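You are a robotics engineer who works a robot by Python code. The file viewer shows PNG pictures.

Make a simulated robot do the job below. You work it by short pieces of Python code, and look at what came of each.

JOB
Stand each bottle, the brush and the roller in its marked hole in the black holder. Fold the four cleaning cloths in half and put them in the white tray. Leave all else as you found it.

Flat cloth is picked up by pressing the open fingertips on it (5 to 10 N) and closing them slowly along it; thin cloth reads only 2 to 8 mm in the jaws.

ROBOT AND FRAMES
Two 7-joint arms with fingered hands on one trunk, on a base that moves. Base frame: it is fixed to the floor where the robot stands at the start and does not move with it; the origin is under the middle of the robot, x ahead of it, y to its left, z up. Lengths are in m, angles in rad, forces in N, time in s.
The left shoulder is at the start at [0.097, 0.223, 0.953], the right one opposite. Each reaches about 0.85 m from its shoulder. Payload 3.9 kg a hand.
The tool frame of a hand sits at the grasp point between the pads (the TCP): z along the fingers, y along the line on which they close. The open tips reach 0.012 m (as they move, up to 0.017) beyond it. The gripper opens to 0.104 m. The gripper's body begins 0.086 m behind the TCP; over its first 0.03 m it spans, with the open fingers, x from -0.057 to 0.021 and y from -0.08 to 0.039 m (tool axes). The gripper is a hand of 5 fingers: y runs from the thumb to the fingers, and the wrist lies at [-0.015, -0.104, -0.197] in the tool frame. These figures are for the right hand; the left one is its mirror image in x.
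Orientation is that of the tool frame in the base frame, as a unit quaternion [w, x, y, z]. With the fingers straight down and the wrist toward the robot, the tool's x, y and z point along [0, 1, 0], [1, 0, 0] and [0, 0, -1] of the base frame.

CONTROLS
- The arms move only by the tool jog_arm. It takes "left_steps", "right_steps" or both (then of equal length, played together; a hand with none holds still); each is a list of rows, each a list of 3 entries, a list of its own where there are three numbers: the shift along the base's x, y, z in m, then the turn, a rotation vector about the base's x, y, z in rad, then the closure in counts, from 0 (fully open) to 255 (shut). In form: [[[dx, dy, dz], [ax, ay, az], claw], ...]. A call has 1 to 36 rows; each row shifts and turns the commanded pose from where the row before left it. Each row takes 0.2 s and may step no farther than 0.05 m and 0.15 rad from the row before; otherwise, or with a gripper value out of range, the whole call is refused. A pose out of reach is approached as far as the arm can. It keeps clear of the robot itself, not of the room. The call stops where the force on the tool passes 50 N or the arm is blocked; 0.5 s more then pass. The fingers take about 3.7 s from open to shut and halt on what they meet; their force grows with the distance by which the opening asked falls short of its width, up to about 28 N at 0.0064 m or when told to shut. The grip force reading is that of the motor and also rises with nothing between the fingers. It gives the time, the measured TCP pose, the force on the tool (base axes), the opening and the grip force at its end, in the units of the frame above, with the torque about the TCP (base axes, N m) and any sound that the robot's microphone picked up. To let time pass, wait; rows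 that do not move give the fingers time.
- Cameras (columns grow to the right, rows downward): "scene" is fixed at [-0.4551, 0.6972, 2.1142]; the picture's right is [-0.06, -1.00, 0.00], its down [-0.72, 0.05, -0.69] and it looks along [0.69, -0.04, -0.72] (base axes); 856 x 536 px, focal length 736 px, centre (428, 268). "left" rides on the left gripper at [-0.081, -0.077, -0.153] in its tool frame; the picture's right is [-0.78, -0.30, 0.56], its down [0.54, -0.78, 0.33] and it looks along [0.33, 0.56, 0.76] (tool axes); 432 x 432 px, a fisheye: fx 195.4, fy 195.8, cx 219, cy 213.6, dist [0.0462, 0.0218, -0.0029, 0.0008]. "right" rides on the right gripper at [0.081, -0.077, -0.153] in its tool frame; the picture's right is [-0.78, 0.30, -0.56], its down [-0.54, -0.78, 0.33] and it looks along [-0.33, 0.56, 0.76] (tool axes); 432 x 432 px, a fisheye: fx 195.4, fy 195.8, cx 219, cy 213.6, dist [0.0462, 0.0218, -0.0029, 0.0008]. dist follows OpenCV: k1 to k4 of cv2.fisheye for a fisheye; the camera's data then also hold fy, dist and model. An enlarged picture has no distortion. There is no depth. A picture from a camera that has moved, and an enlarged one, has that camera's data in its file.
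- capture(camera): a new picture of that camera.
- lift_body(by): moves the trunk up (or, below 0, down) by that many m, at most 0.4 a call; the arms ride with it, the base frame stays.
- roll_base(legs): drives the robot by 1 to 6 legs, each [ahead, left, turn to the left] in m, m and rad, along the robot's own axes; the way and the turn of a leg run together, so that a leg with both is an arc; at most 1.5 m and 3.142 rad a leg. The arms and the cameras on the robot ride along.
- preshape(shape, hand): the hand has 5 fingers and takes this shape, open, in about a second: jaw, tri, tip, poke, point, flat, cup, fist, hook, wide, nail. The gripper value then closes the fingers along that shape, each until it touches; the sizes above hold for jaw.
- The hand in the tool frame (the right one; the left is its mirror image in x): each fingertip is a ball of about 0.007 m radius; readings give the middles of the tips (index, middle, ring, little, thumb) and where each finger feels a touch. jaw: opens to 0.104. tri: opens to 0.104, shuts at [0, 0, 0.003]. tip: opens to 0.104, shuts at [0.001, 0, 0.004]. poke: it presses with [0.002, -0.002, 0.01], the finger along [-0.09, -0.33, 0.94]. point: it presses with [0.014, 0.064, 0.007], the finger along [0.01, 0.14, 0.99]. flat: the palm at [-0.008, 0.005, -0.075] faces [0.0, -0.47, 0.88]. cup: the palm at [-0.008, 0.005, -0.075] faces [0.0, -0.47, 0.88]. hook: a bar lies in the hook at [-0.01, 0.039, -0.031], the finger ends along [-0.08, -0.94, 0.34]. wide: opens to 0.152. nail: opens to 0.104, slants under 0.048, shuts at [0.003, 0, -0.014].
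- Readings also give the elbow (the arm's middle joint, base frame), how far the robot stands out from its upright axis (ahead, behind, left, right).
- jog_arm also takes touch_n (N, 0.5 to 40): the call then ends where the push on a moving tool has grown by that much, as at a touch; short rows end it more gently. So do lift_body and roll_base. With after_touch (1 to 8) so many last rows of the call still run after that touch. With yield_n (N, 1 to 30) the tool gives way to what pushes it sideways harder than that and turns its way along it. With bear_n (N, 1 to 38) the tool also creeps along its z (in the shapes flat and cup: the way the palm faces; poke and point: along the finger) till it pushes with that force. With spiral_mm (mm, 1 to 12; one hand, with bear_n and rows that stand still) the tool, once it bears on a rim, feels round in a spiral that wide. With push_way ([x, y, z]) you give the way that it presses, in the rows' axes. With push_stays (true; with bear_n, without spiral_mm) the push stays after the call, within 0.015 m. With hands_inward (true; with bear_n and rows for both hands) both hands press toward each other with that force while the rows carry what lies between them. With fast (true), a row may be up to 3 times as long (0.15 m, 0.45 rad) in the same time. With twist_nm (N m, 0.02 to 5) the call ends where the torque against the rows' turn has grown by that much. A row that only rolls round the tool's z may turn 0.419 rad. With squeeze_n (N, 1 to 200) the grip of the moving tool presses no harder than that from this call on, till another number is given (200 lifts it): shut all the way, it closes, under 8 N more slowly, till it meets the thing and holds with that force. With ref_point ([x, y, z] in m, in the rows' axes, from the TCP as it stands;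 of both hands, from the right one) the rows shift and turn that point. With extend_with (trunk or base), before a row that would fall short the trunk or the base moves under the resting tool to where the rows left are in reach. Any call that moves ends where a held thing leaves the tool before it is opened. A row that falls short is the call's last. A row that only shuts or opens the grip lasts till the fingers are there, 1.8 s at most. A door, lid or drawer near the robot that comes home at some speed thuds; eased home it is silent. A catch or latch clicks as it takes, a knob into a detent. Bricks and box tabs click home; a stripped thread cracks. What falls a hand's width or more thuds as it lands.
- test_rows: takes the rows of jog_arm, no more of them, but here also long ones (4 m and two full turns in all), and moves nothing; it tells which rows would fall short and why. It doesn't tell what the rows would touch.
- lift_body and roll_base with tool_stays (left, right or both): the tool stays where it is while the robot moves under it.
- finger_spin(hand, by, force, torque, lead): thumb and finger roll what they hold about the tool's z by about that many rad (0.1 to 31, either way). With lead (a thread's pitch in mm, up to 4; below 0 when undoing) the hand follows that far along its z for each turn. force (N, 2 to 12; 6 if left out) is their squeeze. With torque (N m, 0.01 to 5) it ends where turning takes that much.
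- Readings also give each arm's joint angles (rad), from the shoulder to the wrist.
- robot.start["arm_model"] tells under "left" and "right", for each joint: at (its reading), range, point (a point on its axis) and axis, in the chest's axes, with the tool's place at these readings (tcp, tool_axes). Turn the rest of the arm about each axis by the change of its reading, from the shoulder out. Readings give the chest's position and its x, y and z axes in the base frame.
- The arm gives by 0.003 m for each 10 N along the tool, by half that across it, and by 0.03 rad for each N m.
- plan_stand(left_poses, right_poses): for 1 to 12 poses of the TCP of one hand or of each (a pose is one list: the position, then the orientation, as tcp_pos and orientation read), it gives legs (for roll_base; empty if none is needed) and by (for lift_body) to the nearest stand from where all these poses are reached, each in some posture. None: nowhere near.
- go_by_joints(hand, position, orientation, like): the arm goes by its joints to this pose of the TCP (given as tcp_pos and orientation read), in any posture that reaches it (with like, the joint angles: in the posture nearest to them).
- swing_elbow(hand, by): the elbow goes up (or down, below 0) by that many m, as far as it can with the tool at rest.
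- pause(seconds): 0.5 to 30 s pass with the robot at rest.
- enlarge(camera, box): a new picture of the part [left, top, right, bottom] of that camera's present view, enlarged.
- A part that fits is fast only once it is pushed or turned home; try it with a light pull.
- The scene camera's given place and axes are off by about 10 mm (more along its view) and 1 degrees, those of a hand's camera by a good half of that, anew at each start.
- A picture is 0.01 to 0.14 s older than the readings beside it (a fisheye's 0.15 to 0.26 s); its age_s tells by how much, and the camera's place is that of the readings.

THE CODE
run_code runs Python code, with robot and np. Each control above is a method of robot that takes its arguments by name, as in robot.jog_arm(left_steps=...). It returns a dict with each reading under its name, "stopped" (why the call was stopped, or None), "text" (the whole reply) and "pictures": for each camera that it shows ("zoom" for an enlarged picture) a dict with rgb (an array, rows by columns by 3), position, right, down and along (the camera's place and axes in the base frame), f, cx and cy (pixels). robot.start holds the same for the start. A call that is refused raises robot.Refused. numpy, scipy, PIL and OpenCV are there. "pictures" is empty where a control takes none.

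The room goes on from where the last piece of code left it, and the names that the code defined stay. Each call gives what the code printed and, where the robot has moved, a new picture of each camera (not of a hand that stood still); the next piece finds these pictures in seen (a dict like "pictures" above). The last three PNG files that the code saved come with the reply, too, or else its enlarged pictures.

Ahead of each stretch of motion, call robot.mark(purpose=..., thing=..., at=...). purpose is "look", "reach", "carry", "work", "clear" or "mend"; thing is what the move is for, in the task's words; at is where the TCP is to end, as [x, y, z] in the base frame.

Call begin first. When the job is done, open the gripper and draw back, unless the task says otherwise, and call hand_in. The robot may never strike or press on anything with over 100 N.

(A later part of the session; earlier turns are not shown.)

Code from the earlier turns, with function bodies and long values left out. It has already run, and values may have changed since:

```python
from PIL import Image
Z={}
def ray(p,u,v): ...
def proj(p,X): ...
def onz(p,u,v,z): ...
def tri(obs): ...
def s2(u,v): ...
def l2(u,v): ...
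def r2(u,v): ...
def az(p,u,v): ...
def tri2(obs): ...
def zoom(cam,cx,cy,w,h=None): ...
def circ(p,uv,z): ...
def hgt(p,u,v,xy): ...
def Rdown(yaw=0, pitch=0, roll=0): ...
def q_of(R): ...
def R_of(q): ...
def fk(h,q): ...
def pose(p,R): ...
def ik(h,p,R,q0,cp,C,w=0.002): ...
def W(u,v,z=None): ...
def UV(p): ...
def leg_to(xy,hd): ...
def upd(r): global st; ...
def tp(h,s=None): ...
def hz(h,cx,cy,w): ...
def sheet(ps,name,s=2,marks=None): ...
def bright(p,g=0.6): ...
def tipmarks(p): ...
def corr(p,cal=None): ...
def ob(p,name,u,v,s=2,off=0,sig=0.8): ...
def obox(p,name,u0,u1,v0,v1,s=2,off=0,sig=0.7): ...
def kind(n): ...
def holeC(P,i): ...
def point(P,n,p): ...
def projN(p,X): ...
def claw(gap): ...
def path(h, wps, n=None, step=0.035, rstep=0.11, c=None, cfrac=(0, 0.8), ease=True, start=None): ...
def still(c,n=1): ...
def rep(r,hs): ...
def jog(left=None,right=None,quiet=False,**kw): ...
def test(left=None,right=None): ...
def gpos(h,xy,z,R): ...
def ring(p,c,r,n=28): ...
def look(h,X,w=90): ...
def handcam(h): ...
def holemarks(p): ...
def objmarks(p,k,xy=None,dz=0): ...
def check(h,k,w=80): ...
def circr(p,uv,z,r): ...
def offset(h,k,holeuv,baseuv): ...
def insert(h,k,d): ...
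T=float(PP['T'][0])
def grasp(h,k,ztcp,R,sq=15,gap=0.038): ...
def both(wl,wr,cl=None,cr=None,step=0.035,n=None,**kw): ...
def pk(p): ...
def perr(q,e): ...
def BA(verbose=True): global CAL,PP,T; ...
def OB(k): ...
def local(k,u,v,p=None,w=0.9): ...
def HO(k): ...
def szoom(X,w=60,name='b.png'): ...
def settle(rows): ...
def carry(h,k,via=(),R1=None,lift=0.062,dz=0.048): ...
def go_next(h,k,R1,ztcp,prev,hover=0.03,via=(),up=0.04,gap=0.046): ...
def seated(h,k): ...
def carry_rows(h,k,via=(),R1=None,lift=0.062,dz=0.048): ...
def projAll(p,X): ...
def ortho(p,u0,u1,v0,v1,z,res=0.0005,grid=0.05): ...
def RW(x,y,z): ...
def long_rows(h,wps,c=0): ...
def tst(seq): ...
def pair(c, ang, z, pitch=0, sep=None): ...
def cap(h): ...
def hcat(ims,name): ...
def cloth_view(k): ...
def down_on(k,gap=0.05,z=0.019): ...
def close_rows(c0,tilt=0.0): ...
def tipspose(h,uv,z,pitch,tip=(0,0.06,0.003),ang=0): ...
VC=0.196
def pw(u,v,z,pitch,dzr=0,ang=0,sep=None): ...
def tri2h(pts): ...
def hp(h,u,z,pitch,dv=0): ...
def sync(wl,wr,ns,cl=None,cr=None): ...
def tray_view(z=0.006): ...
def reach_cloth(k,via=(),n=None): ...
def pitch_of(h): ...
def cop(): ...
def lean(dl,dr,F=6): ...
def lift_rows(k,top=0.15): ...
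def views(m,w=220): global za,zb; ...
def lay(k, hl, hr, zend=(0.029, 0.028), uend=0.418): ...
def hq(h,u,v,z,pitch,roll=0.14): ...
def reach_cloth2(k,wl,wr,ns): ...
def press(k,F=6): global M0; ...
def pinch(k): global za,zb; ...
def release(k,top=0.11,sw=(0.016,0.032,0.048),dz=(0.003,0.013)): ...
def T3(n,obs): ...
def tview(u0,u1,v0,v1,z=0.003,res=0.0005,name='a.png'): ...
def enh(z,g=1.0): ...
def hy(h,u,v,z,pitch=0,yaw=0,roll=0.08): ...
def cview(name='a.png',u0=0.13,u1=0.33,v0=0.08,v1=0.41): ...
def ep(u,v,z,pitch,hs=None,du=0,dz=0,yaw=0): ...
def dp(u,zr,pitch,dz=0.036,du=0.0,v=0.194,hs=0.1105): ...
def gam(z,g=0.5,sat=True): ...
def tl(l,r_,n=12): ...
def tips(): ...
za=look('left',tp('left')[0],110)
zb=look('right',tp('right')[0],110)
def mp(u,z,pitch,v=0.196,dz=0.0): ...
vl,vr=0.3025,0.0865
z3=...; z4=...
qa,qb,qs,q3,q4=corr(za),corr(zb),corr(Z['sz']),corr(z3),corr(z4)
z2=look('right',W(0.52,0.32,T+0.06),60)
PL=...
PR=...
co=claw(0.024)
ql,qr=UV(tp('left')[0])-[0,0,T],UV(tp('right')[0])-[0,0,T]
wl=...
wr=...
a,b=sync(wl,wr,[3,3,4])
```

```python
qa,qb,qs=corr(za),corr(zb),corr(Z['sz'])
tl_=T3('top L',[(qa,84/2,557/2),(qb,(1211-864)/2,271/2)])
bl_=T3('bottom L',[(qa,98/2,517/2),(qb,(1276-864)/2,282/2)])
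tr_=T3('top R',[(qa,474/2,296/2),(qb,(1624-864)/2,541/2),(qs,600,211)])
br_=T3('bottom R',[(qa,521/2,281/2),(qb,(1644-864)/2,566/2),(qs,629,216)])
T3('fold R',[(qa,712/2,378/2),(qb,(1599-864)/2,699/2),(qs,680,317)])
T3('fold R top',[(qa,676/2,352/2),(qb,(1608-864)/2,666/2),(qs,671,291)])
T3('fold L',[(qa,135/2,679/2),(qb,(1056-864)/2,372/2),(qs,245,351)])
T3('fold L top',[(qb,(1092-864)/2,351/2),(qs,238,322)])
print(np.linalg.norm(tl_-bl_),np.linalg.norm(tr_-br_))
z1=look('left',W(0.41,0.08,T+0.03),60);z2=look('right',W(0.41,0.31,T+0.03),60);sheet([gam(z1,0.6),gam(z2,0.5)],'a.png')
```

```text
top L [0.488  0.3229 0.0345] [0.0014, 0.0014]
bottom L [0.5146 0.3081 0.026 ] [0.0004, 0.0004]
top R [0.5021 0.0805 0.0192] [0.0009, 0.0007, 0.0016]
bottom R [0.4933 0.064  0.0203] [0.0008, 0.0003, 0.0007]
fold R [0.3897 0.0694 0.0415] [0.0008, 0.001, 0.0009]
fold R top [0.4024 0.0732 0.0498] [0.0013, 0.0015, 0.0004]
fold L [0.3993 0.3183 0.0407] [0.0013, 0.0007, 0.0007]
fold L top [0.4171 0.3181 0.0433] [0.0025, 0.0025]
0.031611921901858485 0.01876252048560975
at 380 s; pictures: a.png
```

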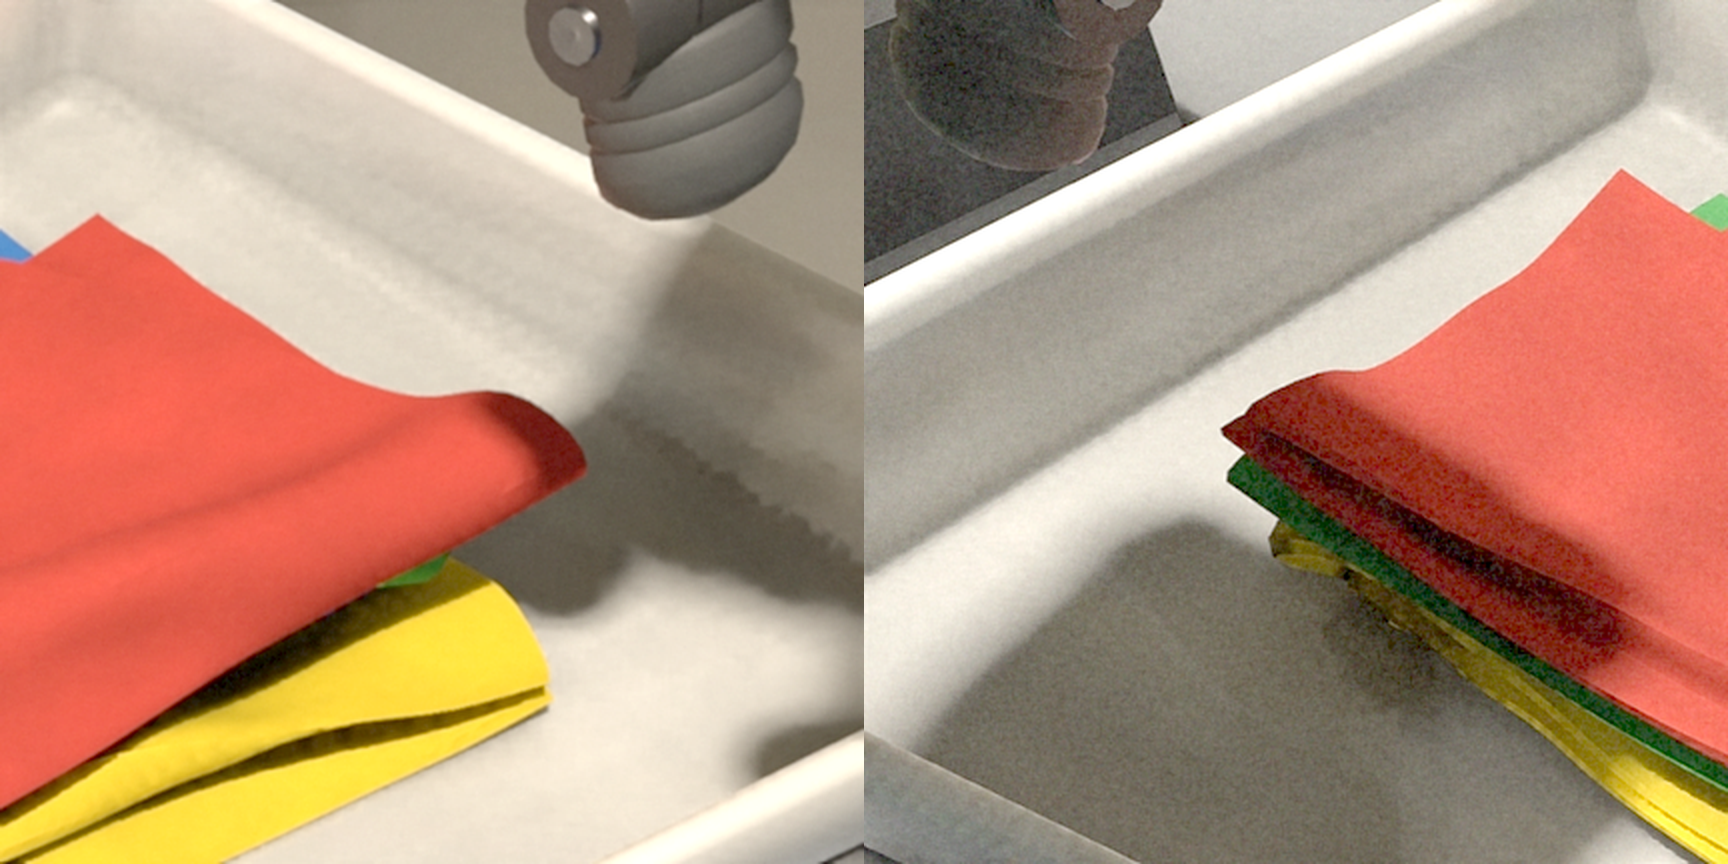

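```python
wl=[hy('left',0.27,0.36,0.17,0.08),hy('left',0.15,0.49,0.19,0.15)]
wr=[hy('right',0.27,0.11,0.17,0.08),hy('right',0.15,0.16,0.19,0.15)]
a,b=sync(wl,wr,[5,8],cl=[110,0],cr=[110,0])
robot.mark(purpose='clear',thing='red cloth',at=list(wl[-1][0]))
if test(a,b):
    jog(a+still(0,2),b+still(0,2))
    szoom(W(0.45,0.2,T+0.03),170,'c.png');szoom(W(0.43,0.62,T+0.06),230,'b.png')
    za=look('left',W(0.43,0.6,T+0.06),170);zb=look('right',W(0.44,0.2,T+0.03),130);sheet([bright(za,0.5),bright(zb,0.5)],'a.png')
```

```text
t 384.0 stopped: None
left tcp [0.4817 0.5926 0.9891] uv [0.1511 0.4901] zaxis [ 0.1623 -0.0677 -0.9844] F [-0.3, 0.5, 0.2] M [-0.05, -0.01, -0.03] gap 0.104 grip 0.1 elbow [0.288, 0.894, 1.073]
right tcp [0.5101 0.2645 0.9898] uv [0.1501 0.1607] zaxis [ 0.1398  0.0831 -0.9867] F [-0.9, 0.6, 0.3] M [-0.07, -0.08, -0.1] gap 0.0912 grip 0.1 elbow [0.36, -0.059, 1.061]
  | left joints allow a turn about the tool's z of: [4.014, -1.92]
  | right joints allow a turn about the tool's z of: [5.236, -0.873]
at 385 s; pictures: scene, right, left, c.png, b.png, a.png
```

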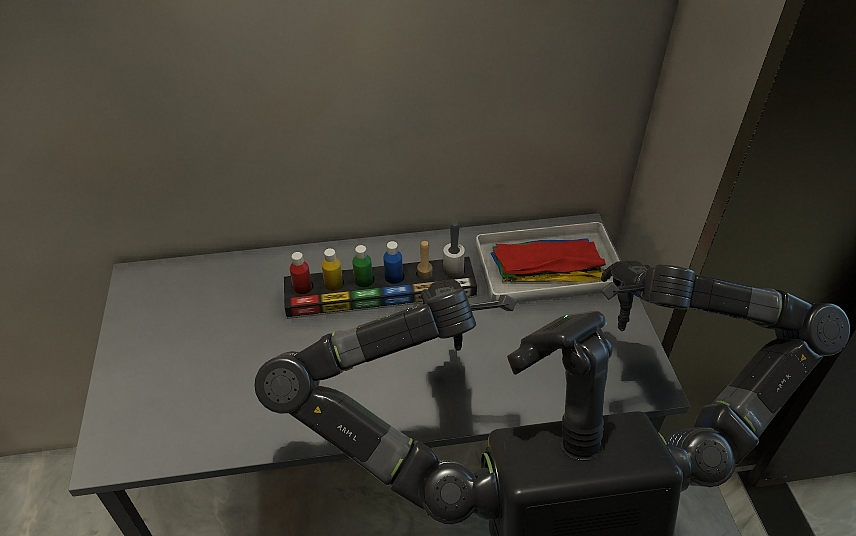

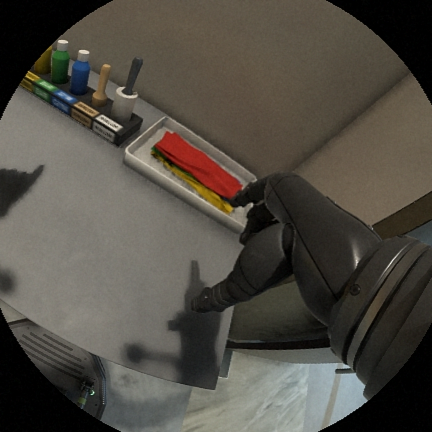

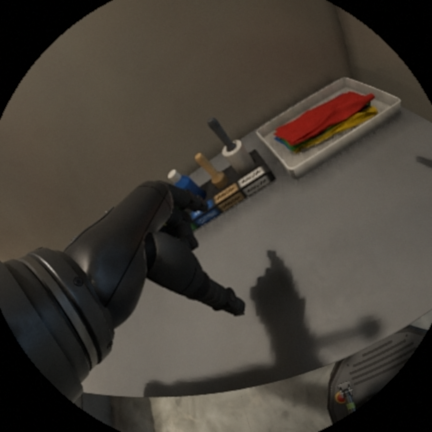

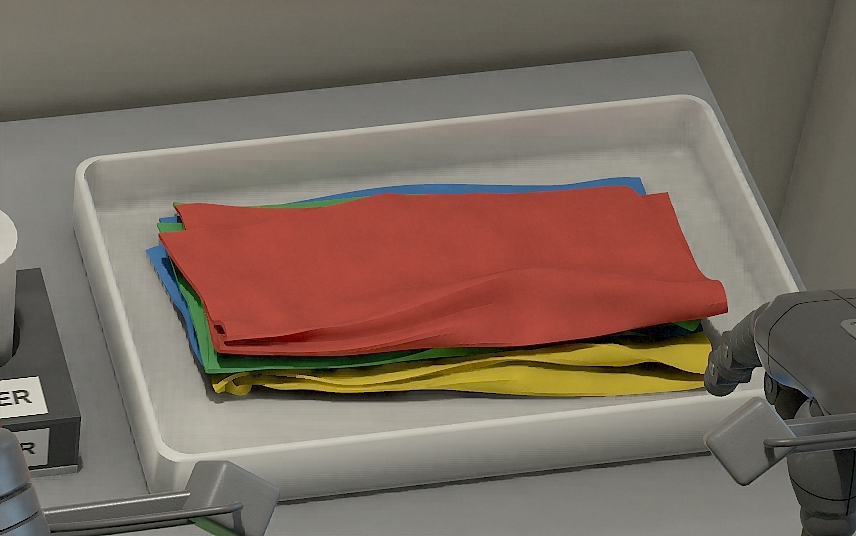

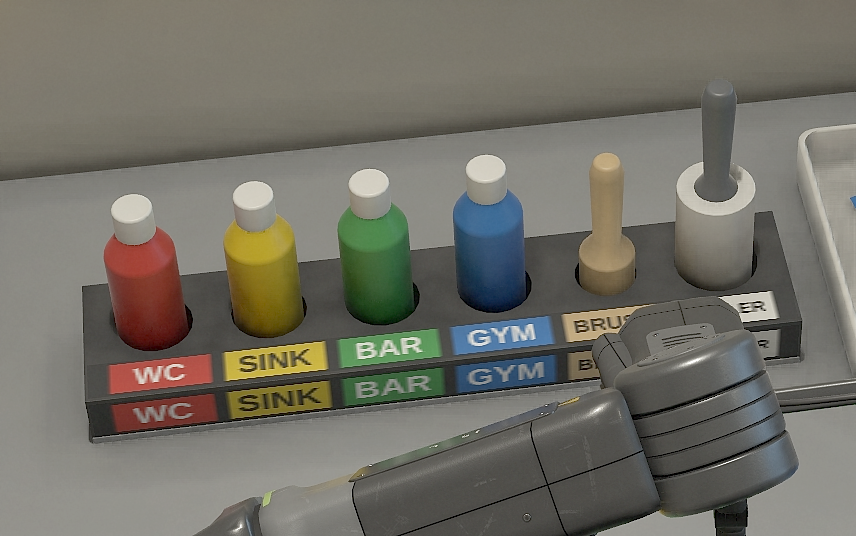

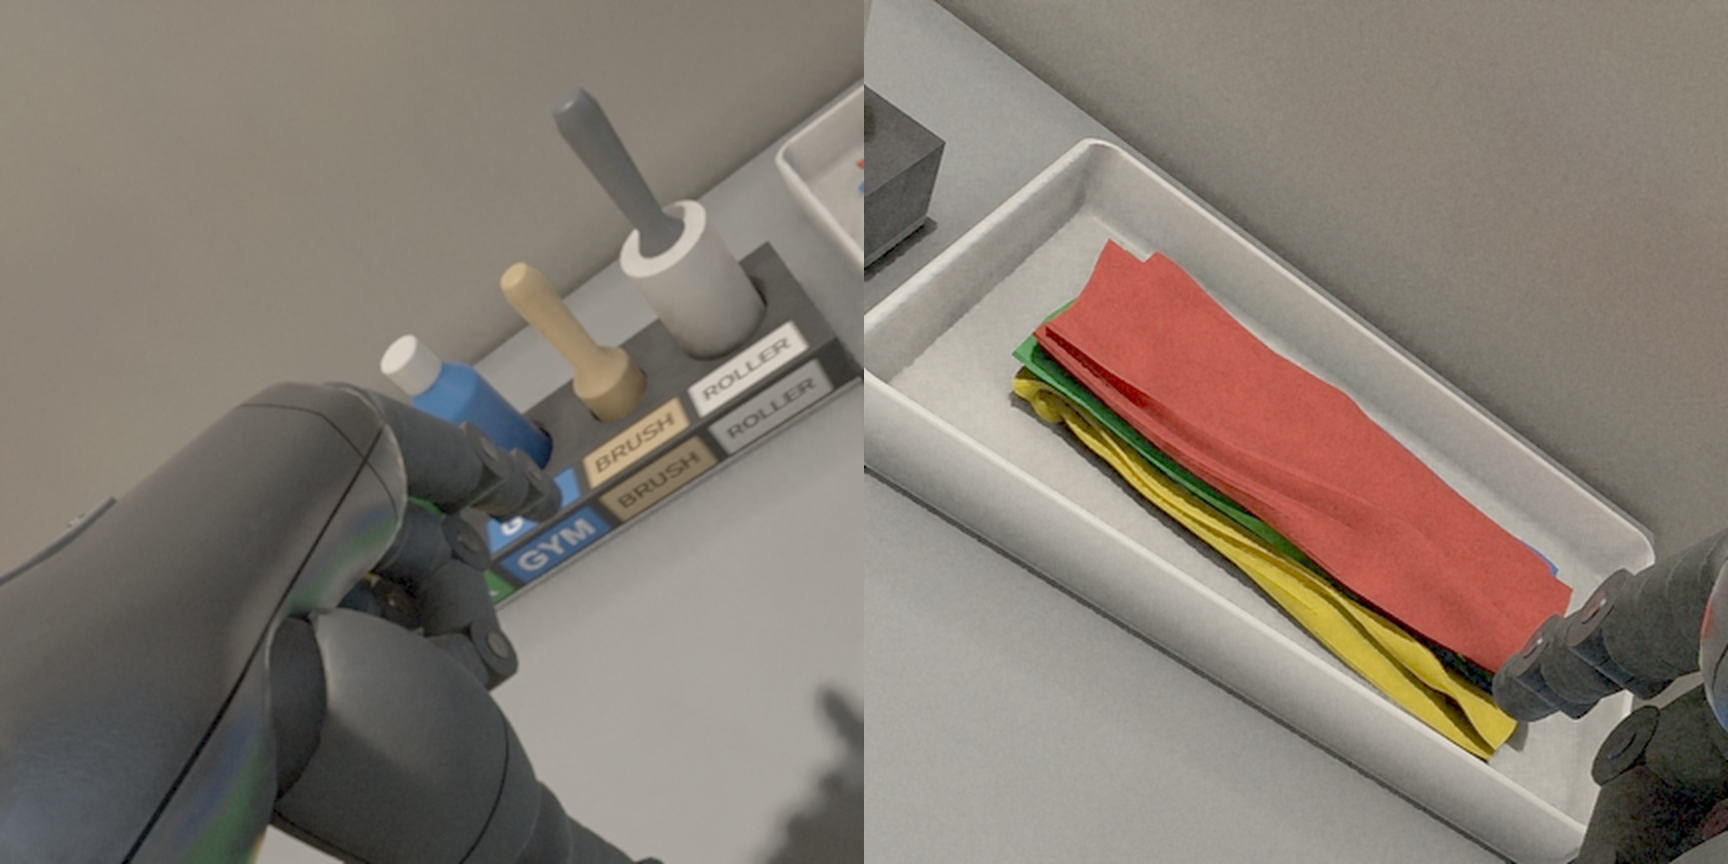

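Request:
hand_in()

```text
Handed in.
```

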